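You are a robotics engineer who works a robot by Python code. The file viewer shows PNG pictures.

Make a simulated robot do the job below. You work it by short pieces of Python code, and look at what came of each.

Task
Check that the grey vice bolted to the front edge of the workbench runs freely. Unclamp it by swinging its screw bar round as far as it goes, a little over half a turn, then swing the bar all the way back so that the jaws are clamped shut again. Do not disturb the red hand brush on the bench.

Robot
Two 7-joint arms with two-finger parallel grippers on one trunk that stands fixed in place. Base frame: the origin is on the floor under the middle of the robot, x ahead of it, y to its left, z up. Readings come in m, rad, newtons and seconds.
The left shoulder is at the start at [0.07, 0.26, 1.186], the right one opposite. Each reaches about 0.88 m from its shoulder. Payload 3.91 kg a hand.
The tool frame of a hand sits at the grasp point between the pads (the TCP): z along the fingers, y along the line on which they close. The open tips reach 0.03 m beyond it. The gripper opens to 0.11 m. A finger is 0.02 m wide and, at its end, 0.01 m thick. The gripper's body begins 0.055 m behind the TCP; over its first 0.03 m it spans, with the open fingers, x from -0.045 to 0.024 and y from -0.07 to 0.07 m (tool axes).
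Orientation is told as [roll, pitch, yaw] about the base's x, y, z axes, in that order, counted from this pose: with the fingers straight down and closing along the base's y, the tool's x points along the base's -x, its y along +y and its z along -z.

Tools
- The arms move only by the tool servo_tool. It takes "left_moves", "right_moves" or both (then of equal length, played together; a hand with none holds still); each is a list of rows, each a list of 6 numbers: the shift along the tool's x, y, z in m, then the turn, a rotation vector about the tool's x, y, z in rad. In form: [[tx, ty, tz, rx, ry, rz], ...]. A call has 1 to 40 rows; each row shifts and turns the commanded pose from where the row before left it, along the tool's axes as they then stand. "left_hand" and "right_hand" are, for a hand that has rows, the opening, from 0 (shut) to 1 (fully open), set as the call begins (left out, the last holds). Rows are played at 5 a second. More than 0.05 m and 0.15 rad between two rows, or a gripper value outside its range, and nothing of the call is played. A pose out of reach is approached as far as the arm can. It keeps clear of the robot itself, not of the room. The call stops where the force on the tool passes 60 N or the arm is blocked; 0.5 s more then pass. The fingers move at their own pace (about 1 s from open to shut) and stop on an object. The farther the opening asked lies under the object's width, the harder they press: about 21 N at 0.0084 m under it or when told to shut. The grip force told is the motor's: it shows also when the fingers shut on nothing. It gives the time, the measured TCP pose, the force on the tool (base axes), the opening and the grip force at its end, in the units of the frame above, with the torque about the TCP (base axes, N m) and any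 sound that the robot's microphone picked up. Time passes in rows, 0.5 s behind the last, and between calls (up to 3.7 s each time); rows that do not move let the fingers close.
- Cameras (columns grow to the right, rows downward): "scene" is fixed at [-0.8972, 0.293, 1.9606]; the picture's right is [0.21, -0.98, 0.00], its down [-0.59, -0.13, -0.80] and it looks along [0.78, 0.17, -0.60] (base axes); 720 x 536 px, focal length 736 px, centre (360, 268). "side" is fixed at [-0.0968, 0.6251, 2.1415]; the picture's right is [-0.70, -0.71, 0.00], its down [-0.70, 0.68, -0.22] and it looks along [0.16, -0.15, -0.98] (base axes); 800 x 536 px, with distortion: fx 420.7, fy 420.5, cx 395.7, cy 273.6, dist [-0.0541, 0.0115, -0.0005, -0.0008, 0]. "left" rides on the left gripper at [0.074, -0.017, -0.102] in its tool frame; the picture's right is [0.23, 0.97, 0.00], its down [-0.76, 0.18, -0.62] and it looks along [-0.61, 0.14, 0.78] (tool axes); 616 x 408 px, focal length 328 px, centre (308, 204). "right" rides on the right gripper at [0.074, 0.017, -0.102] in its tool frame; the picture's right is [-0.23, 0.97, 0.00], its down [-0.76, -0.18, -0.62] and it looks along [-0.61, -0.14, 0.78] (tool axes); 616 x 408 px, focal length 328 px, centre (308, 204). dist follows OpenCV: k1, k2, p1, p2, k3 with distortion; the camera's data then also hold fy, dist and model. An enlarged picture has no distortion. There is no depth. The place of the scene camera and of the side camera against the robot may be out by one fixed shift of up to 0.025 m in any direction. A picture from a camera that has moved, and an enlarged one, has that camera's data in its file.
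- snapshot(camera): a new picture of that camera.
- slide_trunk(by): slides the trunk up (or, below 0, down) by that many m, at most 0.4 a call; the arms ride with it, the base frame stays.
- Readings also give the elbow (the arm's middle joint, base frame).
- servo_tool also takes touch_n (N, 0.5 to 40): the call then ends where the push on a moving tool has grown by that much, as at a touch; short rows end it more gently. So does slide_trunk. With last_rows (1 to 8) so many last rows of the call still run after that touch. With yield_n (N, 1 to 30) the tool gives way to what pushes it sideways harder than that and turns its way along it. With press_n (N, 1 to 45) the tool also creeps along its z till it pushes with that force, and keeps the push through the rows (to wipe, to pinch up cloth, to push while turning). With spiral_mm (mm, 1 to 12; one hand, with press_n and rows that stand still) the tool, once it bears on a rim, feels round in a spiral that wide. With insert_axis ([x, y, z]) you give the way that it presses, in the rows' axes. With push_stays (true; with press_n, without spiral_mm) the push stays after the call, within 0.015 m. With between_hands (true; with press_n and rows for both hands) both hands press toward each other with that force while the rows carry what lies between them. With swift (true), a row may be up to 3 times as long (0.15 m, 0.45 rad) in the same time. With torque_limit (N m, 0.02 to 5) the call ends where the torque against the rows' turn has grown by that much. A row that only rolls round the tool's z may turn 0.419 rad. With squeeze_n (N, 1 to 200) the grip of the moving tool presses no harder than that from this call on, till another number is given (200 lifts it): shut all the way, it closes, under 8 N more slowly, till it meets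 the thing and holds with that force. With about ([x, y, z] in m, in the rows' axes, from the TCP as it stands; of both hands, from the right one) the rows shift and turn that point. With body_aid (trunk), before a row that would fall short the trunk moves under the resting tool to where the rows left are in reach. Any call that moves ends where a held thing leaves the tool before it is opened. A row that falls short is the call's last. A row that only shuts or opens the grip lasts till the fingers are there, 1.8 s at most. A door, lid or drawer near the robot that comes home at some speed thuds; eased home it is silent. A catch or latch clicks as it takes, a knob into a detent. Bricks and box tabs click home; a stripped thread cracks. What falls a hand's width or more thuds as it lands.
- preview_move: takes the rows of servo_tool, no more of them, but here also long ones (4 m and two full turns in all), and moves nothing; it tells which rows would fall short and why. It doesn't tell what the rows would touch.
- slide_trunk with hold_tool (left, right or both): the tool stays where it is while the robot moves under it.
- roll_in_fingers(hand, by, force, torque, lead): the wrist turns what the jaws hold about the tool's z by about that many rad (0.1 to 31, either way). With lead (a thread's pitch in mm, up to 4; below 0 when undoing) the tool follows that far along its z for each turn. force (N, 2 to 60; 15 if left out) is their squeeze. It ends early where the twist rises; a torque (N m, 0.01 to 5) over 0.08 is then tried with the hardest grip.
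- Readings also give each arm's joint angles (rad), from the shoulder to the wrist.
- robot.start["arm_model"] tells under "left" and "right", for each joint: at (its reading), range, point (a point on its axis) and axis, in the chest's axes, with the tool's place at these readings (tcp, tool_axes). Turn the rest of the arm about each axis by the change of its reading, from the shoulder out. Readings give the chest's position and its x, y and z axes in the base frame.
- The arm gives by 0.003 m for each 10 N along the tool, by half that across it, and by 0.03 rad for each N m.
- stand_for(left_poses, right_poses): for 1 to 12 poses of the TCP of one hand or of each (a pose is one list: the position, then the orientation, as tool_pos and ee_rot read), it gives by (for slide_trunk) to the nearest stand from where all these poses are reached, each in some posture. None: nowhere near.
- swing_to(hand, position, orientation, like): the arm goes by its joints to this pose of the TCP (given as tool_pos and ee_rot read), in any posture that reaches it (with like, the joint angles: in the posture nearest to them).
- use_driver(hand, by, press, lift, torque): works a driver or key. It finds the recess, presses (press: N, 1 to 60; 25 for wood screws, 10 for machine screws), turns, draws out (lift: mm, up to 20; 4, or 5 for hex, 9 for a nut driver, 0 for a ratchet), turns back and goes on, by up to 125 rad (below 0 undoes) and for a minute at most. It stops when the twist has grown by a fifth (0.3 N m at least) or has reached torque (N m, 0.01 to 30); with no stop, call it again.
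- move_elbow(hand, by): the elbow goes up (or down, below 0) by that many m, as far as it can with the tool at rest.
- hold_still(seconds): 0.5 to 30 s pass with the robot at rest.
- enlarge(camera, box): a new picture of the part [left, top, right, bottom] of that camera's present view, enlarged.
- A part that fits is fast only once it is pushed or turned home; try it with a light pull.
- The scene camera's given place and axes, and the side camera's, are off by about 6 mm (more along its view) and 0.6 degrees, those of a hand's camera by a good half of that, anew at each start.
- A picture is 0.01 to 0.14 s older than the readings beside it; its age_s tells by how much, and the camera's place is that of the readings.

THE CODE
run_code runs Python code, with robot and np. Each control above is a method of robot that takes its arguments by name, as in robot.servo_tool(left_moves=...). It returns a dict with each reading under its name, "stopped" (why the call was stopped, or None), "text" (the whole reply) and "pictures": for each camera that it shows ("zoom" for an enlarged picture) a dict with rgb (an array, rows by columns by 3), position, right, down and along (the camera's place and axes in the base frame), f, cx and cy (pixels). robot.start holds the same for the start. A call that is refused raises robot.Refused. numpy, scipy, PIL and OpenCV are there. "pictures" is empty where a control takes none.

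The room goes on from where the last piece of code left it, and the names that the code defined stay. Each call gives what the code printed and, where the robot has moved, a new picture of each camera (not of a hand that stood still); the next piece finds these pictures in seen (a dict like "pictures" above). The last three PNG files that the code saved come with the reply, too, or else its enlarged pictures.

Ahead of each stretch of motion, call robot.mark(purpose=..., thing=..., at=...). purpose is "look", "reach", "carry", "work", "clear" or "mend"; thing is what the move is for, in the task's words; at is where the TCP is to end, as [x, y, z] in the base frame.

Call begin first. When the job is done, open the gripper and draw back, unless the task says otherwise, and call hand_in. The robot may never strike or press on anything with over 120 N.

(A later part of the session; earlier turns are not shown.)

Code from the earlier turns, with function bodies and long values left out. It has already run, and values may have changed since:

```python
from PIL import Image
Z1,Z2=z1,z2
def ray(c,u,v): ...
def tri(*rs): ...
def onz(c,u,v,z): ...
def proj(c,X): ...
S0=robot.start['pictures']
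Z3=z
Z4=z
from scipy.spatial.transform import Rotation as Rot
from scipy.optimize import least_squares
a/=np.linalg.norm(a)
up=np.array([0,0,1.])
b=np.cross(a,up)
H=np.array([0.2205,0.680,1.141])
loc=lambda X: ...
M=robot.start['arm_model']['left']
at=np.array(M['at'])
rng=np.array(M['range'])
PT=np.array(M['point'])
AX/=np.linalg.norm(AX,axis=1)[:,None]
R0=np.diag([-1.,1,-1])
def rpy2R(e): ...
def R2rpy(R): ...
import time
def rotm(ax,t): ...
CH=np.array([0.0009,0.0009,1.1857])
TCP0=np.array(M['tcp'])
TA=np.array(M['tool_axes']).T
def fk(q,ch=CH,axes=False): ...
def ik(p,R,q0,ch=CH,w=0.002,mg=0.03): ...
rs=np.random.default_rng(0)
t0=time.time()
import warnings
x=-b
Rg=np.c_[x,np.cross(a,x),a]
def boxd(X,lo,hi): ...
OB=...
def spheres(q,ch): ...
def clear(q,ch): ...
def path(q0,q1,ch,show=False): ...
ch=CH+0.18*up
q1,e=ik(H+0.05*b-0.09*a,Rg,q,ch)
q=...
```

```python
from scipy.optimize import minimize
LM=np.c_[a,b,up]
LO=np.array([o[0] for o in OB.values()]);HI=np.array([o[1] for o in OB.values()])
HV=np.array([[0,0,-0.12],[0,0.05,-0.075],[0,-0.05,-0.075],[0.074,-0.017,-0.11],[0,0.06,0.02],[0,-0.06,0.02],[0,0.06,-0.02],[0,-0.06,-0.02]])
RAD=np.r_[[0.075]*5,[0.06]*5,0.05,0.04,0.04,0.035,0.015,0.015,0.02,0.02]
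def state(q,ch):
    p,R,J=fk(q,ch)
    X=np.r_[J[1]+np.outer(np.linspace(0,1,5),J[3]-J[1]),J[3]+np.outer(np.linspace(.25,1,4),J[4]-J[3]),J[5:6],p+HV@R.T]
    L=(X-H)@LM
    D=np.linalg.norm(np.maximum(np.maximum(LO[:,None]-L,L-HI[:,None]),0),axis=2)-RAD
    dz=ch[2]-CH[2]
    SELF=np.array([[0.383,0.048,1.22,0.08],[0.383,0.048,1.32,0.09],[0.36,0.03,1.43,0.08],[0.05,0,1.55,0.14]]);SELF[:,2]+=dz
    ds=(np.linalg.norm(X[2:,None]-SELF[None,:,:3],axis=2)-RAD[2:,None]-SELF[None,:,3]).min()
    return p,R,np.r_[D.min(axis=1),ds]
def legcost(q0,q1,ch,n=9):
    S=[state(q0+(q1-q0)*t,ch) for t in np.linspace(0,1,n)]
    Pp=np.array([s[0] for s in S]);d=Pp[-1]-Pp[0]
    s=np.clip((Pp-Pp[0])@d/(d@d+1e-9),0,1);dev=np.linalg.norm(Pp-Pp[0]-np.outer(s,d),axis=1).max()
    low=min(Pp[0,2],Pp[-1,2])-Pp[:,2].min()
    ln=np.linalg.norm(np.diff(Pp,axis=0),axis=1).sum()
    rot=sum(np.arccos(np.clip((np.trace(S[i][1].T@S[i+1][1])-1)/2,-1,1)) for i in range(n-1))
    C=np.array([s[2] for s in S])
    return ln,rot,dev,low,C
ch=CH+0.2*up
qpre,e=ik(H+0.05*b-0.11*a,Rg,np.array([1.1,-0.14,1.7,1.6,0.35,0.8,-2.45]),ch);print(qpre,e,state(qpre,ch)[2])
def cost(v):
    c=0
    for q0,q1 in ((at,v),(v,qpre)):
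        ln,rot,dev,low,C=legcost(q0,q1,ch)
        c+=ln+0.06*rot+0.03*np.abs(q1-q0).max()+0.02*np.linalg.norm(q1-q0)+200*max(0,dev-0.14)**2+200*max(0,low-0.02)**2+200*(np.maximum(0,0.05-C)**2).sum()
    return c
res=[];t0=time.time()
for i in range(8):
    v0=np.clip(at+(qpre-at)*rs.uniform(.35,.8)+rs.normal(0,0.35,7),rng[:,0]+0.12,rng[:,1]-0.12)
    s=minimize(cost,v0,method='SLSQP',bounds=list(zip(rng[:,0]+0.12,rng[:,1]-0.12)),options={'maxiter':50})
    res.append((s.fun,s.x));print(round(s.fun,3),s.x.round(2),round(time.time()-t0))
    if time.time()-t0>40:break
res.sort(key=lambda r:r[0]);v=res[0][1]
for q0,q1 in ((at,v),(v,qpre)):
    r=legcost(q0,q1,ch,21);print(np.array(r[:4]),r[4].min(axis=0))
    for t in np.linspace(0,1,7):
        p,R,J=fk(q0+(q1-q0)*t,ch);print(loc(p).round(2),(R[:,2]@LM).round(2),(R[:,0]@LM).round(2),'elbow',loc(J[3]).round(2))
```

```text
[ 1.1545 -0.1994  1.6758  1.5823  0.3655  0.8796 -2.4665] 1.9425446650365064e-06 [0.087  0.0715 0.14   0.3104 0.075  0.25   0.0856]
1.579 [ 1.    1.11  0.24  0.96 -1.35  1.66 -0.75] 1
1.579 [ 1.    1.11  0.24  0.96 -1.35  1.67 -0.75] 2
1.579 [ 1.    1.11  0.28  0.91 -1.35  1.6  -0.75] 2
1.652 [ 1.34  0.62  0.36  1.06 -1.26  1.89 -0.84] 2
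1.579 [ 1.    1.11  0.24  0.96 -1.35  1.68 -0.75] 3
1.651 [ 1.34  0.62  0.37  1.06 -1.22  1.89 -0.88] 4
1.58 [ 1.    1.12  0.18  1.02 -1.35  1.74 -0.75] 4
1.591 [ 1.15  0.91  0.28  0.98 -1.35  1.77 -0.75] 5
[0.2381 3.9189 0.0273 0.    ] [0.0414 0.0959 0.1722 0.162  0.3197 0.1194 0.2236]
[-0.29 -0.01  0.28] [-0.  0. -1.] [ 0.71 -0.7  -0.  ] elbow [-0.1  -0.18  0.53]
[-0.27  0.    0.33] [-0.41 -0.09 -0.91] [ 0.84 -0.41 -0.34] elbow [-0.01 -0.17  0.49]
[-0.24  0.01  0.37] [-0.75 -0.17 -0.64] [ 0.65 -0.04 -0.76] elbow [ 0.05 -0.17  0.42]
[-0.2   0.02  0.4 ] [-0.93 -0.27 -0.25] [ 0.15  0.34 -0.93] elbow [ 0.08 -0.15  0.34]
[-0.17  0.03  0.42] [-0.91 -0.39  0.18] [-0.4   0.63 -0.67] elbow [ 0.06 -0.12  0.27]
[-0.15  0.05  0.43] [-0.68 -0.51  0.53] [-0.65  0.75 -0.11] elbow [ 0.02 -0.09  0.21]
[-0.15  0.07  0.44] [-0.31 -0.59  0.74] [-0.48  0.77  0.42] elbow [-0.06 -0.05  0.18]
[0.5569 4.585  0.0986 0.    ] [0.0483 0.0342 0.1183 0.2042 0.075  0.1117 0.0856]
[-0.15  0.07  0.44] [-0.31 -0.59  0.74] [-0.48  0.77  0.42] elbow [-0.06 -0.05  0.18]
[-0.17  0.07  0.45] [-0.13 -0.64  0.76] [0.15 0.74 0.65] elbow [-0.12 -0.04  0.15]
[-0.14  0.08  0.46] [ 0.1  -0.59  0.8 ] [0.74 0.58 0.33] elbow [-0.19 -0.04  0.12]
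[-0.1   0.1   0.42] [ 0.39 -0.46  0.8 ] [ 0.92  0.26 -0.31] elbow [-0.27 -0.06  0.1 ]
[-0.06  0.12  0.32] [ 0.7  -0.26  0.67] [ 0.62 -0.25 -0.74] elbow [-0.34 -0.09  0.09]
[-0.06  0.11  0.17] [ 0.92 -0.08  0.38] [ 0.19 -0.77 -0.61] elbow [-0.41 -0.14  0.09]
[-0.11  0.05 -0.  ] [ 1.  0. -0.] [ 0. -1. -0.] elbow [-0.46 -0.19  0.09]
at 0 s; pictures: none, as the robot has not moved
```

```python
def rows_between(p0,R0_,p1,R1,n=None,ds=0.04,dr=0.13):
    rv=Rot.from_matrix(R0_.T@R1).as_rotvec()
    if n is None: n=int(max(1,np.ceil(np.linalg.norm(p1-p0)/ds),np.ceil(np.linalg.norm(rv)/dr)))
    rows=[];R=R0_.copy()
    for i in range(n):
        rows.append([float(x) for x in np.r_[R.T@(p1-p0)/n,rv/n]]);R=R@Rot.from_rotvec(rv/n).as_matrix()
    return rows
p0=np.array(robot.start['left_tool_pos'])
print(robot.preview_move(left_moves=rows_between(p0,R0,H+0.05*b-0.09*a,Rg))['text'])
def cost(v,wr=0.2):
    c=0
    for q0,q1 in ((at,v),(v,qpre)):
        ln,rot,dev,low,C=legcost(q0,q1,ch,11)
        c+=ln+wr*rot+0.03*np.abs(q1-q0).max()+0.05*np.linalg.norm(q1-q0)+200*max(0,dev-0.15)**2+200*max(0,low-0.02)**2+200*(np.maximum(0,0.055-C)**2).sum()
    return c
for dz in (0.15,0.2):
  ch=CH+dz*up
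  qpre,e=ik(H+0.05*b-0.11*a,Rg,np.array([1.05,-0.14,1.6,1.6,0.45,0.8,-2.4]),ch);print(dz,qpre,e,state(qpre,ch)[2])
  res=[]
  for i in range(14):
    v0=np.clip(at+(qpre-at)*rs.uniform(.35,.8)+rs.normal(0,0.6,7),rng[:,0]+0.12,rng[:,1]-0.12)
    s=minimize(cost,v0,method='SLSQP',bounds=list(zip(rng[:,0]+0.12,rng[:,1]-0.12)),options={'maxiter':50})
    res.append((s.fun,s.x))
  res.sort(key=lambda r:r[0]);v=res[0][1]
  for r in res[:14:2]:print(round(r[0],3),r[1].round(2))
  for q0,q1 in ((at,v),(v,qpre)):
    r=legcost(q0,q1,ch,21);print(np.array(r[:4]),r[4].min(axis=0))
    for t in np.linspace(0,1,6):
        p,R,J=fk(q0+(q1-q0)*t,ch);print(loc(p).round(2),(R[:,2]@LM).round(2),(R[:,0]@LM).round(2),'elbow',loc(J[3]).round(2))
```

```text
left hand would fall short: row 4, 5, 6, 7, 8, 9, 10, 11, 12, 13, 14 (row 4: joint 2, 5 at its end (1 is at the shoulder); short by 0.013 m and 0.105 rad; another posture of the arm reaches the last pose; with body_aid the robot looks for a place from which the rows are in reach)
0.15 [ 1.1534 -0.2192  1.5111  1.6699  0.4901  0.8214 -2.5194] 3.6968741714416495e-06 [0.087  0.0715 0.14   0.3012 0.075  0.25   0.0791]
2.824 [ 1.44  1.21  0.61  1.26 -1.33 -0.77 -0.25]
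2.824 [ 1.44  1.21  0.61  1.26 -1.33 -0.77 -0.25]
2.824 [ 1.44  1.21  0.61  1.26 -1.33 -0.77 -0.25]
2.824 [ 1.44  1.21  0.61  1.26 -1.33 -0.77 -0.25]
2.824 [ 1.44  1.21  0.61  1.26 -1.33 -0.77 -0.25]
2.824 [ 1.44  1.21  0.61  1.26 -1.33 -0.77 -0.25]
2.824 [ 1.44  1.21  0.61  1.26 -1.33 -0.77 -0.26]
[0.4876 2.1684 0.0613 0.    ] [0.0437 0.1066 0.1677 0.1333 0.3264 0.1212 0.2236]
[-0.29 -0.01  0.23] [-0.  0. -1.] [ 0.71 -0.7  -0.  ] elbow [-0.1  -0.18  0.48]
[-0.24  0.06  0.33] [-0.38  0.41 -0.83] [ 0.8  -0.3  -0.52] elbow [ 0.02 -0.19  0.44]
[-0.16  0.11  0.42] [-0.55  0.71 -0.44] [ 0.71  0.12 -0.69] elbow [ 0.08 -0.19  0.35]
[-0.07  0.14  0.47] [-0.51  0.86 -0.05] [ 0.68  0.36 -0.64] elbow [ 0.09 -0.16  0.26]
[0.   0.17 0.48] [-0.37  0.91  0.18] [ 0.72  0.41 -0.56] elbow [ 0.05 -0.11  0.21]
[0.01 0.2  0.49] [-0.29  0.92  0.26] [ 0.79  0.38 -0.49] elbow [-0.02 -0.06  0.2 ]
[0.7004 3.3972 0.0847 0.    ] [0.054  0.0391 0.1158 0.1897 0.075  0.0783 0.0791]
[0.01 0.2  0.49] [-0.29  0.92  0.26] [ 0.79  0.38 -0.49] elbow [-0.02 -0.06  0.2 ]
[-0.05  0.2   0.55] [-0.26  0.66  0.7 ] [ 0.71  0.62 -0.32] elbow [-0.12 -0.03  0.18]
[-0.03  0.2   0.52] [0.14 0.45 0.88] [ 0.77  0.51 -0.38] elbow [-0.22 -0.03  0.14]
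[-0.    0.2   0.38] [0.62 0.36 0.69] [ 0.72  0.08 -0.69] elbow [-0.32 -0.06  0.1 ]
[-0.03  0.17  0.18] [0.93 0.25 0.29] [ 0.38 -0.6  -0.7 ] elbow [-0.4  -0.12  0.07]
[-0.11  0.05 -0.  ] [ 1. -0.  0.] [-0. -1. -0.] elbow [-0.47 -0.2   0.04]
0.2 [ 1.1146 -0.1979  1.596   1.5739  0.4816  0.8679 -2.4092] 2.0888150709628165e-06 [0.087  0.0715 0.14   0.3104 0.075  0.25   0.0923]
2.648 [ 1.21  0.94  0.71  1.57 -1.24 -1.01 -0.15]
2.648 [ 1.21  0.94  0.71  1.57 -1.24 -1.01 -0.15]
2.648 [ 1.21  0.94  0.7   1.57 -1.23 -1.01 -0.16]
2.648 [ 1.21  0.95  0.7   1.56 -1.22 -1.01 -0.17]
2.649 [ 1.21  0.95  0.69  1.56 -1.21 -1.02 -0.16]
2.659 [ 1.21  0.96  0.78  1.54 -1.22 -1.02 -0.18]
2.787 [ 1.04  1.21  0.68  0.9  -1.35  0.19 -0.36]
[0.3909 2.1893 0.0313 0.    ] [0.0459 0.1026 0.1767 0.1626 0.3068 0.1008 0.2236]
[-0.29 -0.01  0.28] [-0.  0. -1.] [ 0.71 -0.7  -0.  ] elbow [-0.1  -0.18  0.53]
[-0.25  0.07  0.35] [-0.37  0.38 -0.85] [ 0.82 -0.29 -0.49] elbow [ 0.02 -0.18  0.47]
[-0.2   0.12  0.42] [-0.57  0.68 -0.47] [ 0.73  0.14 -0.67] elbow [ 0.08 -0.16  0.37]
[-0.14  0.16  0.47] [-0.52  0.85 -0.07] [ 0.69  0.37 -0.63] elbow [ 0.07 -0.12  0.27]
[-0.09  0.2   0.48] [-0.35  0.92  0.16] [ 0.73  0.37 -0.57] elbow [ 0.   -0.08  0.2 ]
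[-0.1   0.22  0.48] [-0.22  0.96  0.17] [ 0.78  0.28 -0.55] elbow [-0.11 -0.04  0.19]
[0.6649 3.2543 0.102  0.    ] [0.0604 0.04   0.1107 0.2497 0.075  0.0611 0.0923]
[-0.1   0.22  0.48] [-0.22  0.96  0.17] [ 0.78  0.28 -0.55] elbow [-0.11 -0.04  0.19]
[-0.12  0.22  0.52] [-0.24  0.78  0.58] [ 0.65  0.57 -0.49] elbow [-0.18 -0.03  0.16]
[-0.07  0.22  0.48] [0.14 0.62 0.77] [ 0.68  0.51 -0.53] elbow [-0.26 -0.05  0.13]
[-0.02  0.22  0.35] [0.63 0.5  0.6 ] [ 0.66  0.08 -0.75] elbow [-0.34 -0.08  0.11]
[-0.04  0.17  0.16] [0.93 0.3  0.22] [ 0.37 -0.61 -0.7 ] elbow [-0.4  -0.13  0.09]
[-0.11  0.05  0.  ] [ 1.  0. -0.] [ 0. -1. -0.] elbow [-0.46 -0.2   0.08]
at 0 s; pictures: scene, side
```

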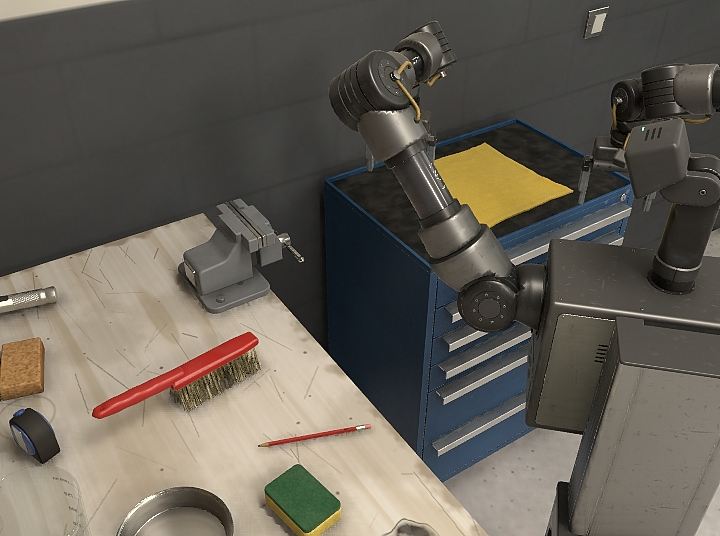

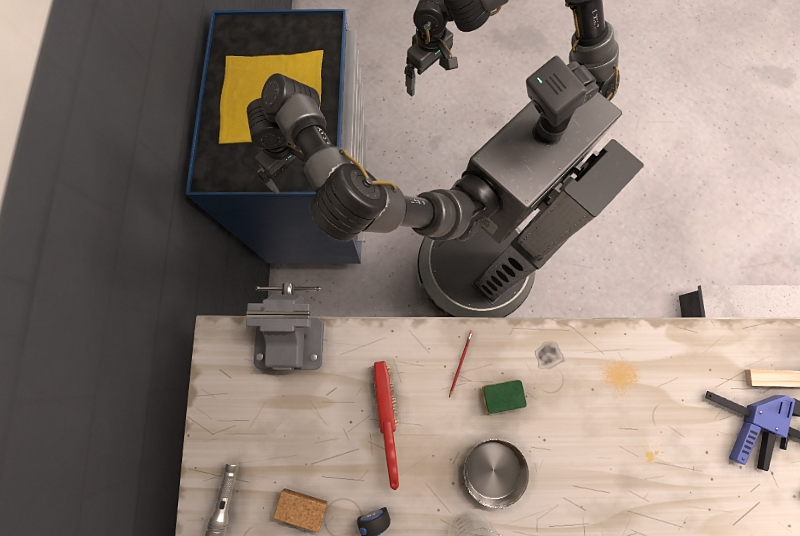

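```python
print('cab front',loc(onz(Z4,392,235,1.0)),loc(onz(Z3,441,21,1.0)),'handle',loc(onz(Z3,457,55,0.93)),'wall floor',loc(onz(Z3,329,430,0)),loc(onz(Z3,360,5,0)))
ch=CH+0.2*up
ppre=H+0.05*b-0.10*a
def ang(R1,R2): return np.arccos(np.clip((np.trace(R1.T@R2)-1)/2,-1,1))
for q2max in (1.0,0.7,0.4):
  def cost(v,wr=0.15):
    ln,rot,dev,low,C=legcost(at,v,ch,13)
    p,R,_=fk(v,ch)
    return ln+np.linalg.norm(p-ppre)+wr*(rot+ang(R,Rg))+0.05*(np.linalg.norm(v-at)+np.linalg.norm(v-qpre))+200*max(0,dev-0.15)**2+200*max(0,low-0.02)**2+200*(np.maximum(0,0.055-C)**2).sum()
  res=[]
  hi=rng[:,1]-0.15;hi[1]=q2max;lo=rng[:,0]+0.15
  for i in range(12):
    v0=np.clip(at+(qpre-at)*rs.uniform(.5,.9)+rs.normal(0,0.7,7),lo,hi)
    s=minimize(cost,v0,method='SLSQP',bounds=list(zip(lo,hi)),options={'maxiter':60})
    res.append((s.fun,s.x))
  res.sort(key=lambda r:r[0]);v=res[0][1]
  for r in res[:12:3]:print(round(r[0],3),r[1].round(2))
  r=legcost(at,v,ch,21);print(np.array(r[:4]),r[4].min(axis=0))
  for t in np.linspace(0,1,6):
        p,R,J=fk(at+(v-at)*t,ch);print(loc(p).round(2),(R[:,2]@LM).round(2),(R[:,0]@LM).round(2),'elbow',loc(J[3]).round(2))
  q=v.copy();rv=Rot.from_matrix(R.T@Rg).as_rotvec();print('rest',np.linalg.norm(rv),np.linalg.norm(p-ppre))
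  for i,t in enumerate(np.linspace(0,1,21)):
        q,e=ik(p+(ppre-p)*t,R@Rot.from_rotvec(rv*t).as_matrix(),q,ch)
        if i%4==0: print('  ',q.round(2),round(e,3),loc(fk(q,ch)[2][3]).round(2),state(q,ch)[2].round(2))
```

```text
cab front [-0.303  -0.0926 -0.141 ] [-0.968  -0.0927 -0.141 ] handle [-0.9458 -0.1217 -0.211 ] wall floor [-0.2658  0.3959 -1.141 ] [-2.0583  0.392  -1.141 ]
1.373 [-1.    1.    1.48  2.36 -1.32 -0.1   1.78]
1.689 [ 1.14  1.    0.15  1.56 -1.32 -1.71  0.44]
1.727 [ 1.14  1.   -0.17  1.21 -1.32  1.86  1.12]
1.789 [-0.95  1.    2.05  1.95 -1.32  0.58  1.6 ]
[0.343  1.2788 0.1029 0.    ] [0.0519 0.0613 0.1114 0.0414 0.1809 0.2808 0.2236]
[-0.29 -0.01  0.28] [-0.  0. -1.] [ 0.71 -0.7  -0.  ] elbow [-0.1  -0.18  0.53]
[-0.31 -0.01  0.2 ] [-0.13 -0.08 -0.99] [ 0.84 -0.54 -0.07] elbow [-0.06 -0.11  0.45]
[-0.31 -0.02  0.13] [-0.32 -0.09 -0.94] [ 0.86 -0.45 -0.24] elbow [-0.   -0.09  0.35]
[-0.29 -0.02  0.1 ] [-0.49 -0.01 -0.87] [ 0.78 -0.45 -0.44] elbow [ 0.05 -0.11  0.26]
[-0.23 -0.01  0.07] [-0.58  0.2  -0.79] [ 0.64 -0.48 -0.6 ] elbow [ 0.11 -0.17  0.19]
[-0.14 -0.02  0.06] [-0.5   0.48 -0.72] [ 0.51 -0.51 -0.69] elbow [ 0.15 -0.27  0.15]
rest 2.08990168965478 0.10321386226398553
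   [-1.    1.    1.48  2.36 -1.32 -0.1   1.78] 0.0 [ 0.15 -0.27  0.15] [0.05 0.06 0.11 0.04 0.2  0.31 0.38]
   [-1.12  1.21  1.36  2.4  -1.44 -0.48  2.08] 0.034 [ 0.13 -0.21  0.19] [0.05 0.06 0.15 0.09 0.16 0.29 0.38]
   [-1.12  1.44  1.    2.21 -1.44 -0.79  2.25] 0.1 [ 0.09 -0.14  0.22] [0.05 0.03 0.12 0.12 0.14 0.26 0.36]
   [-0.84  2.32  0.14  2.1  -1.44 -0.24  2.97] 0.034 [-0.15 -0.06  0.4 ] [0.06 0.05 0.15 0.29 0.17 0.28 0.24]
   [-1.12  2.54  0.05  1.8  -1.44  0.05  2.97] 0.047 [-0.25 -0.04  0.35] [0.05 0.05 0.14 0.3  0.15 0.27 0.2 ]
   [-1.12  2.54 -0.09  1.76 -1.44  0.17  2.97] 0.125 [-0.24 -0.04  0.35] [0.01 0.01 0.09 0.26 0.19 0.26 0.21]
1.846 [ 1.38  0.7   0.47  1.7  -1.32 -1.86  0.  ]
1.879 [ 1.37  0.7   0.26  1.13 -1.32  1.86  1.18]
2.184 [ 1.79  0.7  -1.75  2.36 -1.32  1.12 -0.33]
2.267 [-1.    0.7   2.24  2.36 -1.32  0.51  1.63]
[0.3862 2.1234 0.0628 0.    ] [0.0432 0.0969 0.1727 0.1624 0.2852 0.1028 0.2236]
[-0.29 -0.01  0.28] [-0.  0. -1.] [ 0.71 -0.7  -0.  ] elbow [-0.1  -0.18  0.53]
[-0.23  0.09  0.33] [-0.3   0.49 -0.82] [ 0.79 -0.34 -0.5 ] elbow [ 0.03 -0.17  0.45]
[-0.17  0.17  0.38] [-0.36  0.83 -0.42] [ 0.75 -0.01 -0.66] elbow [ 0.08 -0.15  0.33]
[-0.12  0.21  0.41] [-0.17  0.98 -0.11] [ 0.75  0.06 -0.65] elbow [ 0.04 -0.1   0.23]
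[-0.11  0.22  0.42] [ 0.07  1.   -0.05] [ 0.78 -0.08 -0.63] elbow [-0.07 -0.05  0.18]
[-0.16  0.2   0.44] [ 0.2   0.96 -0.18] [ 0.81 -0.26 -0.53] elbow [-0.21 -0.03  0.22]
rest 1.426469078447437 0.47170233892206637
   [ 1.38  0.7   0.47  1.7  -1.32 -1.86  0.  ] 0.0 [-0.21 -0.03  0.22] [0.19 0.2  0.3  0.32 0.29 0.13 0.23]
   [ 0.93  0.9   0.28  1.94 -0.82 -1.98 -0.04] 0.0 [-0.12 -0.05  0.13] [0.07 0.08 0.18 0.23 0.25 0.16 0.28]
   [ 0.37  1.37 -0.05  2.01 -0.   -1.98 -0.  ] 0.042 [ 0.03 -0.1   0.18] [0.03 0.09 0.15 0.13 0.34 0.16 0.34]
   [-0.08  1.4   0.09  1.95 -0.   -1.98  0.22] 0.098 [ 0.06 -0.12  0.18] [0.03 0.1  0.15 0.11 0.27 0.17 0.35]
   [ 0.01  1.33 -0.22  1.75 -0.   -1.98  0.38] 0.15 [ 0.05 -0.12  0.15] [0.   0.06 0.09 0.09 0.19 0.17 0.35]
   [ 0.84  0.58 -1.46  0.06  1.29 -1.98 -0.69] 0.121 [-0.24 -0.1   0.02] [0.09 0.07 0.11 0.29 0.01 0.15 0.23]
2.005 [ 1.61  0.4   0.59  1.28 -1.32  1.86  1.16]
2.005 [ 1.61  0.4   0.59  1.28 -1.32  1.86  1.16]
2.036 [ 1.61  0.4   0.76  1.94 -1.32 -1.86 -0.49]
3.09 [ 2.82  0.4  -1.63  2.05 -1.32  1.86 -0.04]
[0.3089 4.0972 0.0311 0.    ] [0.0404 0.0926 0.1698 0.1601 0.2787 0.1954 0.1722]
[-0.29 -0.01  0.28] [-0.  0. -1.] [ 0.71 -0.7  -0.  ] elbow [-0.1  -0.18  0.53]
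[-0.26 -0.02  0.35] [-0.63 -0.17 -0.75] [ 0.68 -0.58 -0.44] elbow [ 0.04 -0.17  0.44]
[-0.22 -0.05  0.42] [-0.89 -0.43 -0.17] [ 0.35 -0.38 -0.86] elbow [ 0.07 -0.13  0.3 ]
[-0.17 -0.07  0.47] [-0.58 -0.75  0.32] [-0.23 -0.22 -0.95] elbow [-0.01 -0.07  0.19]
[-0.14 -0.07  0.49] [ 0.08 -0.93  0.36] [-0.7  -0.31 -0.64] elbow [-0.16 -0.03  0.19]
[-0.16 -0.07  0.52] [ 0.68 -0.74 -0.02] [-0.72 -0.65 -0.26] elbow [-0.32 -0.05  0.28]
rest 0.8705382446314429 0.533986106079559
   [ 1.61  0.4   0.59  1.28 -1.32  1.86  1.16] 0.0 [-0.32 -0.05  0.28] [0.28 0.29 0.31 0.33 0.33 0.22 0.17]
   [ 1.77 -0.02  1.54  1.5  -1.44  1.37  1.87] 0.0 [-0.44 -0.13  0.32] [0.29 0.34 0.31 0.33 0.36 0.23 0.08]
   [ 1.91 -0.07  2.1   1.65 -1.35  1.15  2.44] 0.0 [-0.45 -0.15  0.36] [0.2  0.24 0.31 0.33 0.33 0.23 0.06]
   [ 1.88  0.01  2.41  1.69 -1.24  0.99  2.81] 0.0 [-0.43 -0.13  0.34] [0.12 0.14 0.24 0.31 0.25 0.24 0.08]
   [ 1.72  0.07  2.54  1.61 -1.15  0.87  2.97] 0.009 [-0.42 -0.11  0.27] [0.09 0.07 0.16 0.3  0.16 0.24 0.09]
   [ 1.44  0.1   2.54  1.35 -1.08  0.86  2.97] 0.029 [-0.41 -0.1   0.17] [0.08 0.07 0.13 0.32 0.06 0.22 0.12]
at 0 s; pictures: none, as the robot has not moved
```

```python
from PIL import ImageDraw
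ims=[];ZZ={}
tips={'L':np.array([0.422,0.4715+0.06,1.2205-0.03]),'R':np.array([0.3828,0.048+0.06,1.2216-0.03])}
for k,X in tips.items():
    for cam in ('scene','side'):
        u,v=proj(S0[cam],X)
        z=robot.enlarge(camera=cam,box=[int(u-45),int(v-45),int(u+45),int(v+45)])['pictures']['zoom'];ZZ[k,cam]=z
        im=Image.fromarray(z['rgb']).point(lambda p:min(255,int(255*(p/255)**0.7)));d=ImageDraw.Draw(im)
        for dx in (-0.01,0.01):
            for dy in (-0.005,0.005):
                u,v=proj(z,X+[dx,dy,0]);d.ellipse([u-2,v-2,u+2,v+2],fill='red')
        print(k,cam,proj(z,X),im.size);ims.append(im.crop((0,0,720,536)))
for j in range(2):
    W=Image.new('RGB',(1440,536));W.paste(ims[2*j],(0,0));W.paste(ims[2*j+1],(720,0));W.save(f't{j}.png')
```

```text
L scene [360.3236 271.5722] (720, 536)
L side [411.9195 275.5187] (800, 538)
R scene [362.3039 273.8794] (720, 536)
R side [402.279  282.5995] (800, 538)
at 0 s; pictures: t0.png, t1.png
```

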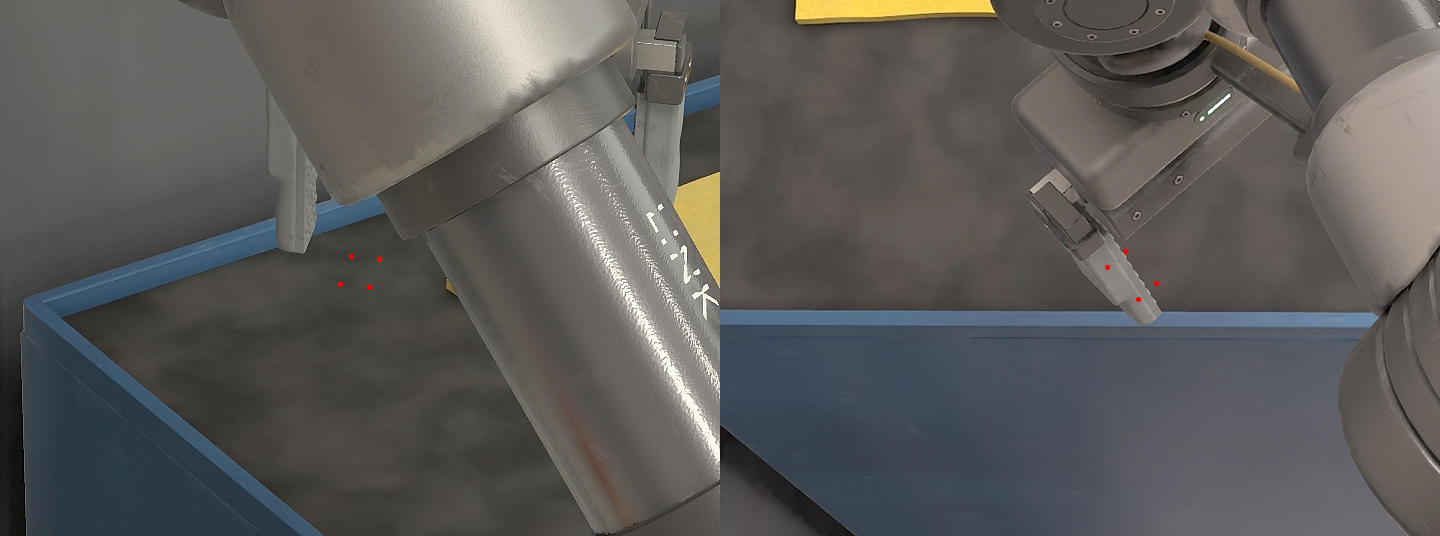

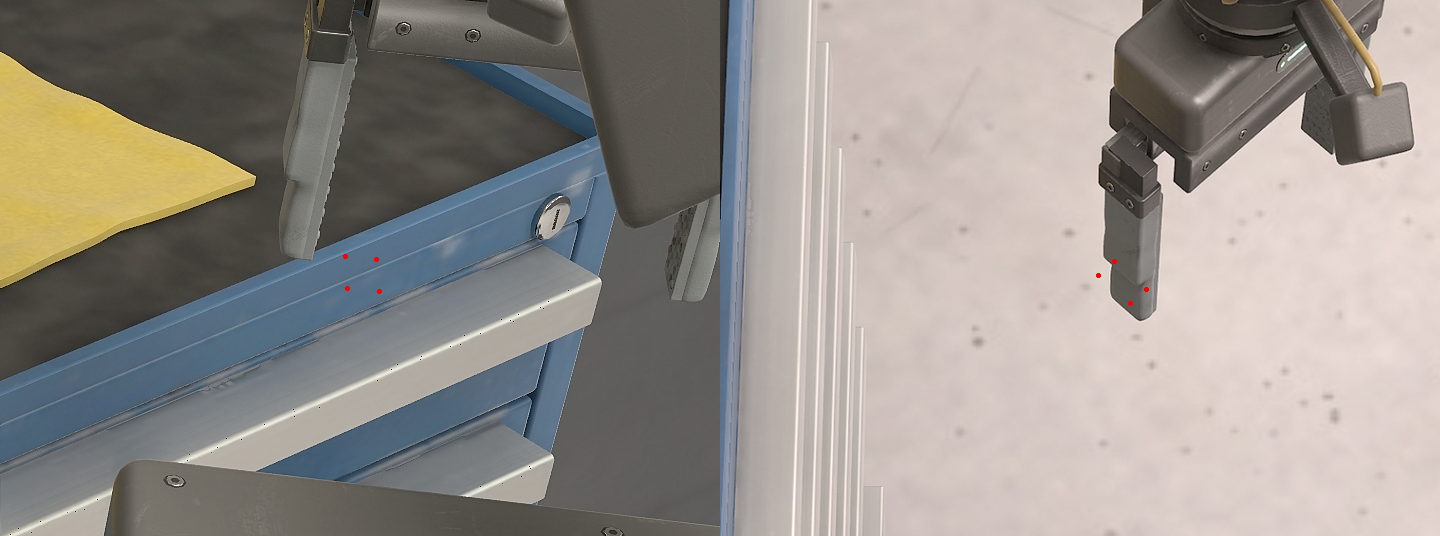

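```python
offs=[]
for k,(u,v) in {'L':((294,251),(1152-720,319)),'R':((301,258),(1147-720,316))}.items():
    X,e=tri(ray(ZZ[k,'scene'],*u),ray(ZZ[k,'side'],*v));o=X-(tips[k]+[-0.009,-0.001,0]);print(k,o,e);offs.append(o)
Hcam=np.array([0.2205,0.680,1.141]);OFF=offs[0]
H=Hcam-OFF;print(H)
OB['cab']=([-0.97,-0.125,-2],[-0.3,0.36,-0.135]);OB['wall']=([-3,0.38,-2],[3,1,2])
LO=np.array([o[0] for o in OB.values()]);HI=np.array([o[1] for o in OB.values()])
def cost(v,wr=0.15):
    c=0
    for q0,q1 in ((at,v),(v,qpre)):
        ln,rot,dev,low,C=legcost(q0,q1,ch,17)
        c+=ln+wr*rot+0.03*np.abs(q1-q0).max()+0.05*np.linalg.norm(q1-q0)+200*max(0,dev-0.13)**2+200*max(0,low-0.02)**2+300*(np.maximum(0,0.065-C)**2).sum()
    return c
PL={}
for dz in (0.2,0.22):
  ch=CH+dz*up
  ppre=H+0.05*b-0.11*a
  qpre,e=ik(ppre,Rg,np.array([1.1,-0.14,1.7,1.6,0.35,0.8,-2.45]),ch);print(dz,qpre,e,state(qpre,ch)[2])
  res=[]
  for i in range(10):
    v0=np.clip(np.array([1.21,0.94,0.71,1.57,-1.24,-1.01,-0.15])+rs.normal(0,0.4,7),rng[:,0]+0.2,rng[:,1]-0.2)
    s=minimize(cost,v0,method='SLSQP',bounds=list(zip(rng[:,0]+0.2,rng[:,1]-0.2)),options={'maxiter':50})
    res.append((s.fun,s.x))
  res.sort(key=lambda r:r[0]);v=res[0][1];PL[dz]=(v,qpre)
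  for r in res[:10:3]:print(round(r[0],3),r[1].round(2))
  for q0,q1 in ((at,v),(v,qpre)):
    r=legcost(q0,q1,ch,31);print(np.array(r[:4]),r[4].min(axis=0))
    for t in np.linspace(0,1,6):
        p,R,J=fk(q0+(q1-q0)*t,ch);print(loc(p).round(2),(R[:,2]@LM).round(2),(R[:,0]@LM).round(2),'elbow',loc(J[3]).round(2))
# wall region that the scene camera shows bare
for L in ([-0.1,0.39,0.48],[0,0.39,0.55],[-0.3,0.39,0.3],[0,0.39,0.2]): print(L,proj(S0['scene'],Hcam+LM@np.array(L)),proj(S0['side'],Hcam+LM@np.array(L)))
```

```text
L [-0.0281  0.0138  0.0285] [0.0037, 0.0037]
R [-0.0249  0.0228  0.0259] [0.0034, 0.0034]
[0.2486 0.6662 1.1125]
0.2 [ 1.1598 -0.1896  1.7326  1.4433  0.3612  1.0046 -2.4034] 8.362498260335864e-06 [0.087  0.0714 0.14   0.3104 0.075  0.27   0.0874]
2.537 [ 1.47  0.59  0.83  1.63 -1.27 -1.25 -0.15]
2.537 [ 1.47  0.59  0.83  1.63 -1.27 -1.25 -0.15]
2.537 [ 1.47  0.59  0.83  1.63 -1.27 -1.25 -0.15]
2.537 [ 1.47  0.59  0.83  1.63 -1.27 -1.25 -0.15]
[0.4157 2.2323 0.0691 0.    ] [0.06   0.1192 0.1886 0.1667 0.3209 0.1427 0.2127]
[-0.26 -0.02  0.31] [-0.  0. -1.] [ 0.71 -0.7  -0.  ] elbow [-0.07 -0.18  0.56]
[-0.22  0.06  0.38] [-0.44  0.41 -0.8 ] [ 0.78 -0.27 -0.57] elbow [ 0.06 -0.18  0.48]
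[-0.16  0.12  0.46] [-0.63  0.71 -0.32] [ 0.61  0.18 -0.77] elbow [ 0.11 -0.15  0.35]
[-0.11  0.16  0.5 ] [-0.52  0.85  0.11] [ 0.51  0.41 -0.75] elbow [ 0.06 -0.1   0.24]
[-0.09  0.19  0.52] [-0.32  0.9   0.28] [ 0.5   0.41 -0.76] elbow [-0.06 -0.05  0.21]
[-0.15  0.2   0.54] [-0.29  0.93  0.24] [ 0.53  0.37 -0.77] elbow [-0.21 -0.04  0.26]
[0.6936 3.2974 0.1314 0.    ] [0.0645 0.0509 0.1227 0.3104 0.075  0.0643 0.0874]
[-0.15  0.2   0.54] [-0.29  0.93  0.24] [ 0.53  0.37 -0.77] elbow [-0.21 -0.04  0.26]
[-0.16  0.21  0.56] [-0.26  0.76  0.59] [ 0.38  0.65 -0.66] elbow [-0.26 -0.05  0.23]
[-0.1   0.24  0.5 ] [0.15 0.68 0.72] [ 0.42  0.62 -0.66] elbow [-0.31 -0.07  0.2 ]
[-0.05  0.24  0.34] [0.63 0.6  0.49] [ 0.5   0.18 -0.85] elbow [-0.36 -0.11  0.17]
[-0.06  0.18  0.15] [0.92 0.37 0.13] [ 0.33 -0.57 -0.75] elbow [-0.4  -0.15  0.14]
[-0.11  0.05  0.  ] [ 1.  0. -0.] [ 0. -1.  0.] elbow [-0.43 -0.2   0.12]
0.22 [ 1.1427 -0.1719  1.7675  1.3926  0.35    1.0303 -2.3701] 1.0838128692694705e-05 [0.087  0.0714 0.14   0.3104 0.075  0.27   0.0948]
2.516 [ 1.36  0.51  0.92  1.73 -1.27 -1.28 -0.08]
2.516 [ 1.36  0.51  0.91  1.73 -1.27 -1.28 -0.08]
2.516 [ 1.36  0.51  0.92  1.73 -1.27 -1.28 -0.08]
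2.516 [ 1.36  0.51  0.92  1.73 -1.27 -1.28 -0.08]
[0.3953 2.2966 0.0679 0.    ] [0.0608 0.1173 0.1904 0.1731 0.3016 0.1376 0.202 ]
[-0.26 -0.02  0.33] [-0.  0. -1.] [ 0.71 -0.7  -0.  ] elbow [-0.07 -0.18  0.58]
[-0.23  0.06  0.39] [-0.44  0.4  -0.81] [ 0.78 -0.27 -0.56] elbow [ 0.06 -0.18  0.49]
[-0.18  0.11  0.46] [-0.64  0.69 -0.33] [ 0.6   0.18 -0.78] elbow [ 0.1  -0.15  0.36]
[-0.12  0.15  0.51] [-0.53  0.84  0.11] [ 0.49  0.41 -0.77] elbow [ 0.05 -0.1   0.25]
[-0.1   0.19  0.51] [-0.32  0.91  0.27] [ 0.46  0.39 -0.79] elbow [-0.08 -0.05  0.2 ]
[-0.17  0.2   0.51] [-0.28  0.94  0.19] [ 0.46  0.3  -0.83] elbow [-0.24 -0.05  0.25]
[0.6702 3.2575 0.1362 0.    ] [0.0593 0.0489 0.1194 0.3104 0.075  0.0635 0.0948]
[-0.17  0.2   0.51] [-0.28  0.94  0.19] [ 0.46  0.3  -0.83] elbow [-0.24 -0.05  0.25]
[-0.17  0.22  0.52] [-0.25  0.8   0.54] [ 0.32  0.59 -0.74] elbow [-0.28 -0.06  0.22]
[-0.11  0.24  0.47] [0.16 0.73 0.67] [ 0.37  0.58 -0.72] elbow [-0.32 -0.09  0.2 ]
[-0.05  0.24  0.32] [0.63 0.63 0.45] [ 0.47  0.16 -0.87] elbow [-0.36 -0.12  0.17]
[-0.06  0.18  0.13] [0.92 0.37 0.11] [ 0.32 -0.58 -0.75] elbow [-0.4  -0.15  0.15]
[-0.11  0.05  0.  ] [ 1.  0. -0.] [ 0. -1.  0.] elbow [-0.43 -0.2   0.13]
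[-0.1, 0.39, 0.48] [220.3314 -72.1731] [-83.4767 150.6401]
[0, 0.39, 0.55] [ 166.1951 -106.0019] [-173.7202  199.2563]
[-0.3, 0.39, 0.3] [312.0431   3.1676] [ 49.9002 102.2729]
[0, 0.39, 0.2] [192.2678  75.1928] [ 62.587  269.6511]
at 0 s; pictures: none, as the robot has not moved
```

```python
cs=S0['side'];nF=cs['right']+0.99*cs['along'];nF/=np.linalg.norm(nF);cF=cs['position']-OFF
_state=state
def state(q,ch):
    p,R,C=_state(q,ch)
    X=p+HV@R.T
    return p,R,np.r_[C,((X-cF)@nF-RAD[-8:]).min()+0.06]
dz=0.2;ch=CH+dz*up
ppre=H+0.05*b-0.11*a
qpre,e=ik(ppre,Rg,np.array([1.1,-0.14,1.7,1.6,0.35,0.8,-2.45]),ch)
v=PL[0.2][0];print('old',legcost(at,v,ch,31)[4].min(axis=0),legcost(v,qpre,ch,31)[4].min(axis=0))
res=[]
for i in range(12):
    v0=np.clip(v+rs.normal(0,0.5,7),rng[:,0]+0.2,rng[:,1]-0.2)
    s=minimize(cost,v0,method='SLSQP',bounds=list(zip(rng[:,0]+0.2,rng[:,1]-0.2)),options={'maxiter':50})
    res.append((s.fun,s.x))
res.sort(key=lambda r:r[0]);via=res[0][1]
for r in res[::2]:print(round(r[0],3),r[1].round(2))
for q0,q1 in ((at,via),(via,qpre)):
    r=legcost(q0,q1,ch,31);print(np.array(r[:4]),r[4].min(axis=0))
    for t in np.linspace(0,1,6):
        p,R,J=fk(q0+(q1-q0)*t,ch);print(loc(p).round(2),(R[:,2]@LM).round(2),(R[:,0]@LM).round(2),'elbow',loc(J[3]).round(2))
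```

```text
old [0.06   0.1192 0.1886 0.1667 0.3209 0.1427 0.2127 0.0353] [0.0645 0.0509 0.1227 0.3104 0.075  0.0643 0.0874 0.0247]
2.609 [ 1.52  0.48  0.95  1.92 -1.27 -1.35 -0.17]
2.609 [ 1.52  0.48  0.95  1.92 -1.27 -1.35 -0.17]
2.609 [ 1.52  0.48  0.95  1.92 -1.27 -1.35 -0.17]
2.609 [ 1.52  0.48  0.95  1.92 -1.27 -1.35 -0.17]
2.609 [ 1.52  0.48  0.95  1.92 -1.27 -1.35 -0.19]
2.679 [ 1.22  0.87  0.39  0.53 -1.27  1.34 -0.78]
[0.3889 2.6304 0.0324 0.    ] [0.054  0.1123 0.1831 0.163  0.3093 0.2055 0.192  0.0732]
[-0.26 -0.02  0.31] [-0.  0. -1.] [ 0.71 -0.7  -0.  ] elbow [-0.07 -0.18  0.56]
[-0.23  0.05  0.38] [-0.45  0.41 -0.79] [ 0.8  -0.21 -0.57] elbow [ 0.07 -0.18  0.47]
[-0.18  0.09  0.46] [-0.66  0.7  -0.26] [ 0.6   0.29 -0.74] elbow [ 0.11 -0.15  0.34]
[-0.12  0.11  0.53] [-0.51  0.82  0.25] [ 0.51  0.52 -0.68] elbow [ 0.04 -0.09  0.23]
[-0.08  0.13  0.55] [-0.21  0.87  0.45] [ 0.49  0.49 -0.72] elbow [-0.1  -0.05  0.2 ]
[-0.11  0.13  0.55] [-0.1   0.93  0.36] [ 0.46  0.36 -0.81] elbow [-0.25 -0.05  0.27]
[0.6796 3.0873 0.1342 0.    ] [0.0602 0.047  0.1203 0.3104 0.075  0.0926 0.0874 0.0623]
[-0.11  0.13  0.55] [-0.1   0.93  0.36] [ 0.46  0.36 -0.81] elbow [-0.25 -0.05  0.27]
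[-0.12  0.16  0.56] [-0.1   0.76  0.64] [ 0.38  0.62 -0.68] elbow [-0.3  -0.06  0.24]
[-0.08  0.19  0.49] [0.25 0.66 0.71] [ 0.42  0.58 -0.7 ] elbow [-0.34 -0.08  0.21]
[-0.04  0.21  0.33] [0.67 0.58 0.46] [ 0.47  0.15 -0.87] elbow [-0.37 -0.12  0.18]
[-0.05  0.17  0.14] [0.93 0.35 0.11] [ 0.31 -0.58 -0.75] elbow [-0.41 -0.16  0.15]
[-0.11  0.05  0.  ] [ 1.  0. -0.] [ 0. -1.  0.] elbow [-0.43 -0.2   0.12]
at 0 s; pictures: none, as the robot has not moved
```

```python
def show(r):
    print('stopped',r['stopped'],'t',r['time_s'])
    for k in ('left_tool_pos','left_ee_rot','left_force','left_wrist_torque','left_opening','left_grasp_force','left_joint angles','left_elbow','chest position'): print(' ',k,r.get(k))
fl=lambda v:[float(x) for x in v]
robot.mark(purpose='reach',thing='screw bar of the grey vice',at=fl(ppre))
r=robot.slide_trunk(by=0.2);show(r)
ch=np.array(r['chest position']);q=np.array(r['left_joint angles'])
if r['stopped'] is None and np.abs(q-at).max()<0.1 and abs(ch[2]-1.3857)<0.01:
    p,R,J=fk(via,ch)
    r=robot.swing_to(hand='left',position=fl(p),orientation=fl(R2rpy(R)),like=fl(via));print(r['text']);print(via,p)
```

```text
stopped None t 3.0
  left_tool_pos [0.4225, 0.4719, 1.4196]
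  left_ee_rot [-0.002, 0.0, 0.0]
  left_force [-0.6, 0.0, -0.1]
  left_wrist_torque [-0.03, -0.04, 0.0]
  left_opening 0.11
  left_grasp_force 0.1
  left_joint angles [-0.229, 2.478, 0.321, 1.744, -1.33, 0.85, 2.117]
  left_elbow [0.1696, 0.4826, 1.6741]
  chest position [0.0009, 0.0018, 1.3854]
time_s: 5.8
left_tool_pos: [0.4187, 0.6876, 1.6662]
left_ee_rot: [2.236, -0.946, -1.45]
left_force: [-0.4, 0.0, 0.1]
left_wrist_torque: [-0.03, 0.02, -0.04]
left_opening: 0.11
left_grasp_force: 0.1
left_joint angles: [0.497, 2.344, -0.508, 1.977, 0.023, -0.824, 1.623]
left_elbow: [-0.0276, 0.5413, 1.6181]
right_tool_pos: [0.3846, 0.0478, 1.4203]
right_ee_rot: [0.0, -0.001, 0.002]
right_force: [0.0, 0.3, 0.9]
right_wrist_torque: [0.01, -0.01, 0.01]
right_opening: 0.1099
right_grasp_force: 0.0
right_joint angles: [2.709, -0.115, -2.04, 1.707, -0.682, 1.026, -2.674]
right_elbow: [0.2397, -0.1878, 1.7194]
trunk travel left (down, up): [-0.896, 0.044]
chest position: [0.0008, 0.0015, 1.3854]
chest axes: [[1.0, 0.0, -0.0003], [0.0, 1.0, -0.0003], [0.0003, 0.0003, 1.0]]
[ 1.5156  0.4786  0.9502  1.9203 -1.2661 -1.3511 -0.1722] [0.4185 0.6864 1.6666]
at 6 s; pictures: scene, right, left, side
```

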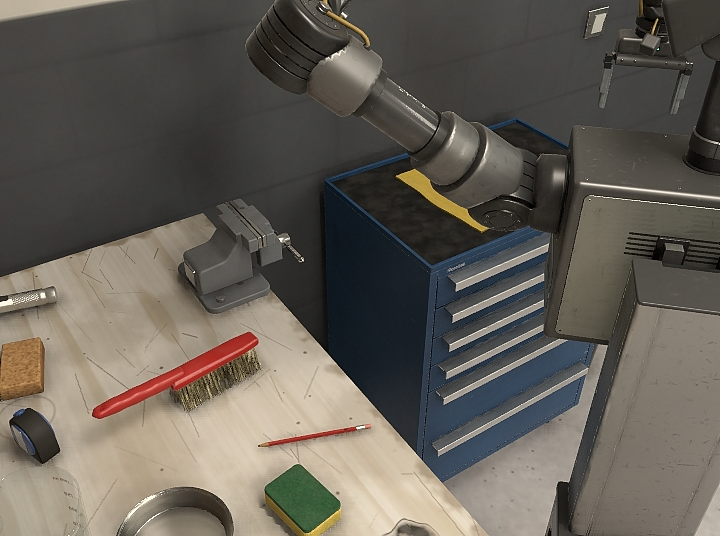

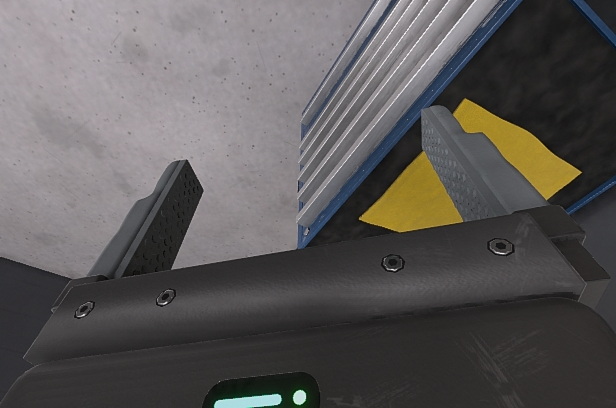

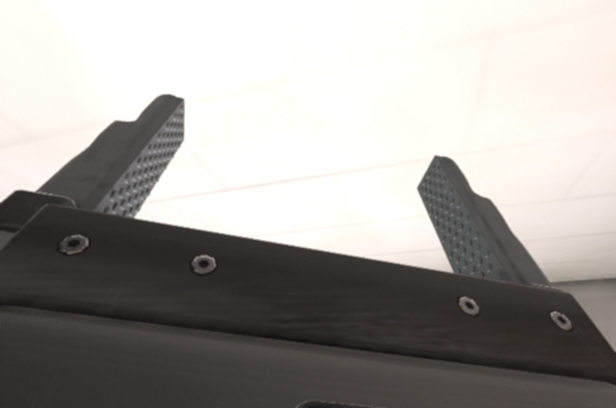

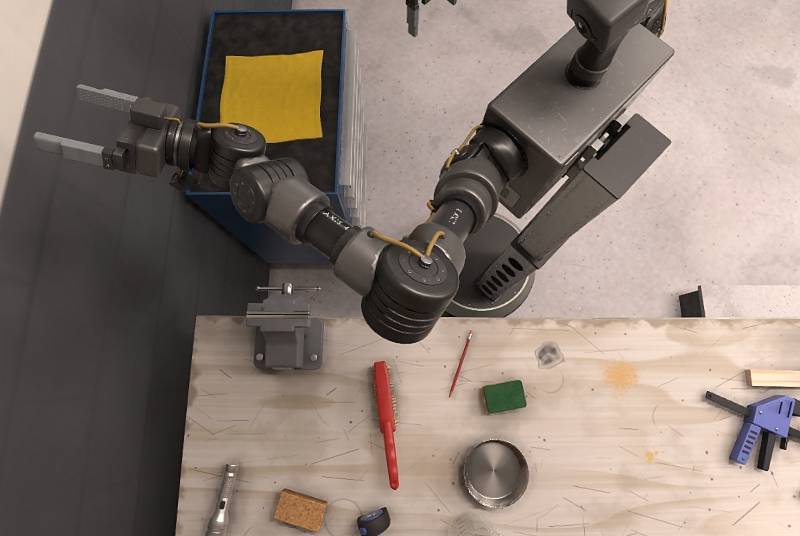

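```python
state=_state
qc=np.array(r['left_joint angles']);ch=np.array(r['chest position'])
pc,Rc,_=fk(qc,ch);print(pc,ang(Rc,rpy2R(r['left_ee_rot'])))
def manifold(p,R,n=80,mg=0.02):
    S=[]
    for i in range(n):
        q,e=ik(p,R,rs.uniform(rng[:,0],rng[:,1]),ch,w=0.0003,mg=mg)
        if e<0.002 and all(np.linalg.norm(q-s)>0.35 for s in S): S.append(q)
    return sorted(S,key=lambda q:q[2])
for q in manifold(pc,Rc,150):
    L=legcost(at,q,ch,15);print(q.round(2),loc(fk(q,ch)[2][3]).round(2),np.round(L[2:4],2),L[4].min().round(3),'d',np.linalg.norm(q-via).round(2))
print('to pregrasp')
for q in manifold(ppre,Rg,100):
    L=legcost(qc,q,ch,21);print(q.round(2),loc(fk(q,ch)[2][3]).round(2),np.round(L[:4],2),L[4].min(axis=0).round(3))
```

```text
[0.419  0.6875 1.6668] 0.0024978987737752645
[ 2.86  1.64 -1.89  1.96 -0.67 -0.92  0.99] [ 0.1  -0.14  0.27] [0.2 0. ] 0.108 d 3.62
[ 2.53  1.63 -1.59  1.96 -0.65 -0.91  1.01] [ 0.11 -0.14  0.28] [0.17 0.  ] 0.124 d 3.28
[ 2.19  1.63 -1.27  1.96 -0.64 -0.91  1.03] [ 0.11 -0.14  0.28] [0.14 0.  ] 0.137 d 2.96
[ 1.87  1.64 -0.97  1.96 -0.62 -0.9   1.04] [ 0.11 -0.15  0.29] [0.11 0.  ] 0.145 d 2.7
[ 0.33  2.55 -0.66  1.98  0.22 -0.83  1.8 ] [ 0.06 -0.3   0.57] [0.1 0. ] 0.164 d 3.83
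[ 1.5   1.67 -0.65  1.96 -0.59 -0.9   1.07] [ 0.12 -0.15  0.3 ] [0.08 0.  ] 0.156 d 2.49
[ 0.48  2.37 -0.52  1.98  0.05 -0.82  1.64] [ 0.1  -0.28  0.52] [0.09 0.  ] 0.171 d 3.48
[ 0.67  2.12 -0.38  1.98 -0.18 -0.83  1.44] [ 0.14 -0.25  0.44] [0.08 0.  ] 0.177 d 3.04
[ 1.09  1.76 -0.36  1.97 -0.5  -0.87  1.16] [ 0.13 -0.18  0.33] [0.06 0.  ] 0.18 d 2.48
[ 0.87  1.23  0.46  1.95 -0.91 -1.    0.74] [ 0.02 -0.08  0.22] [0.06 0.  ] 0.068 d 1.52
[ 0.61  1.4   0.52  1.95 -0.78 -0.95  0.88] [ 0.07 -0.11  0.25] [0.08 0.  ] 0.095 d 1.83
[ 1.17  0.91  0.6   1.93 -1.14 -1.13  0.43] [-0.09 -0.04  0.21] [0.05 0.  ] 0.058 d 0.92
[ 1.75  0.21  0.78  1.94  0.92 -1.4  -2.41] [-0.34 -0.09  0.36] [0.24 0.  ] 0.059 d 3.15
[ 1.39  0.63  0.82  1.92 -1.26 -1.27  0.08] [-0.2  -0.04  0.24] [0.03 0.  ] 0.057 d 0.35
[ 1.67  0.21  0.82  1.97  0.5  -1.41 -1.99] [-0.34 -0.09  0.33] [0.19 0.  ] 0.051 d 2.56
[ 0.18  1.48  0.84  1.96 -0.7  -0.93  0.96] [ 0.09 -0.13  0.27] [0.12 0.  ] 0.117 d 2.14
[ 1.62  0.22  0.91  1.98 -0.01 -1.42 -1.53] [-0.34 -0.08  0.31] [0.14 0.  ] 0.045 d 1.88
[ 1.96  0.15  0.91  1.92  1.25 -1.32 -2.98] [-0.34 -0.12  0.43] [0.35 0.  ] 0.068 d 3.81
[ 1.61  0.23  0.96  1.97 -0.27 -1.42 -1.3 ] [-0.34 -0.08  0.3 ] [0.12 0.  ] 0.044 d 1.53
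[ 1.6   0.27  1.    1.96 -0.59 -1.41 -1.01] [-0.32 -0.07  0.3 ] [0.09 0.  ] 0.045 d 1.1
[ 1.57  0.35  1.02  1.94 -0.97 -1.39 -0.61] [-0.29 -0.06  0.29] [0.06 0.  ] 0.049 d 0.55
[ 2.19  0.08  1.15  1.92  1.23 -1.22  2.98] [-0.33 -0.16  0.5 ] [0.43 0.  ] 0.08 d 4.11
[ 2.39  0.05  1.36  1.93  1.14 -1.13  2.78] [-0.3  -0.2   0.55] [0.5 0. ] 0.093 d 3.96
[-0.53  1.51  1.49  1.96 -0.66 -0.91  1.01] [ 0.1  -0.14  0.28] [0.17 0.01] 0.132 d 2.74
[ 2.71  0.08  1.71  1.94  0.93 -1.02  2.49] [-0.23 -0.26  0.61] [0.61 0.04] 0.107 d 3.77
[-0.95  1.51  1.88  1.96 -0.64 -0.91  1.03] [ 0.11 -0.14  0.28] [0.19 0.02] 0.139 d 3.17
[ 2.95  0.17  1.96  1.96  0.75 -0.94  2.29] [-0.15 -0.29  0.63] [0.68 0.13] 0.035 d 3.67
to pregrasp
[ 0.86 -0.04  0.99  1.21  1.44  0.7  -1.79] [-0.36 -0.19  0.04] [1.01 4.2  0.2  0.  ] [0.005 0.01  0.089 0.147 0.075 0.156 0.157]
[ 0.93 -0.1   1.17  1.29  1.22  0.82 -1.91] [-0.38 -0.2   0.05] [1.07 4.36 0.21 0.  ] [0.009 0.006 0.086 0.151 0.075 0.167 0.142]
[ 1.01 -0.15  1.39  1.37  0.92  0.92 -2.08] [-0.41 -0.21  0.08] [1.13 4.49 0.23 0.  ] [0.012 0.    0.081 0.154 0.075 0.181 0.118]
[ 1.09 -0.18  1.58  1.42  0.62  0.98 -2.26] [-0.42 -0.21  0.1 ] [1.19 4.55 0.25 0.  ] [-0.002 -0.004  0.077  0.158  0.075  0.19   0.1  ]
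[ 1.26 -0.17  1.99  1.46 -0.07  1.02 -2.65] [-0.44 -0.19  0.15] [1.3  4.54 0.3  0.  ] [-0.028 -0.009  0.066  0.164  0.075  0.206  0.077]
[ 1.35 -0.1   2.25  1.43 -0.53  0.99 -2.91] [-0.43 -0.17  0.17] [1.36 4.44 0.33 0.  ] [-0.034 -0.012  0.059  0.167  0.075  0.206  0.08 ]
at 6 s; pictures: none, as the robot has not moved
```

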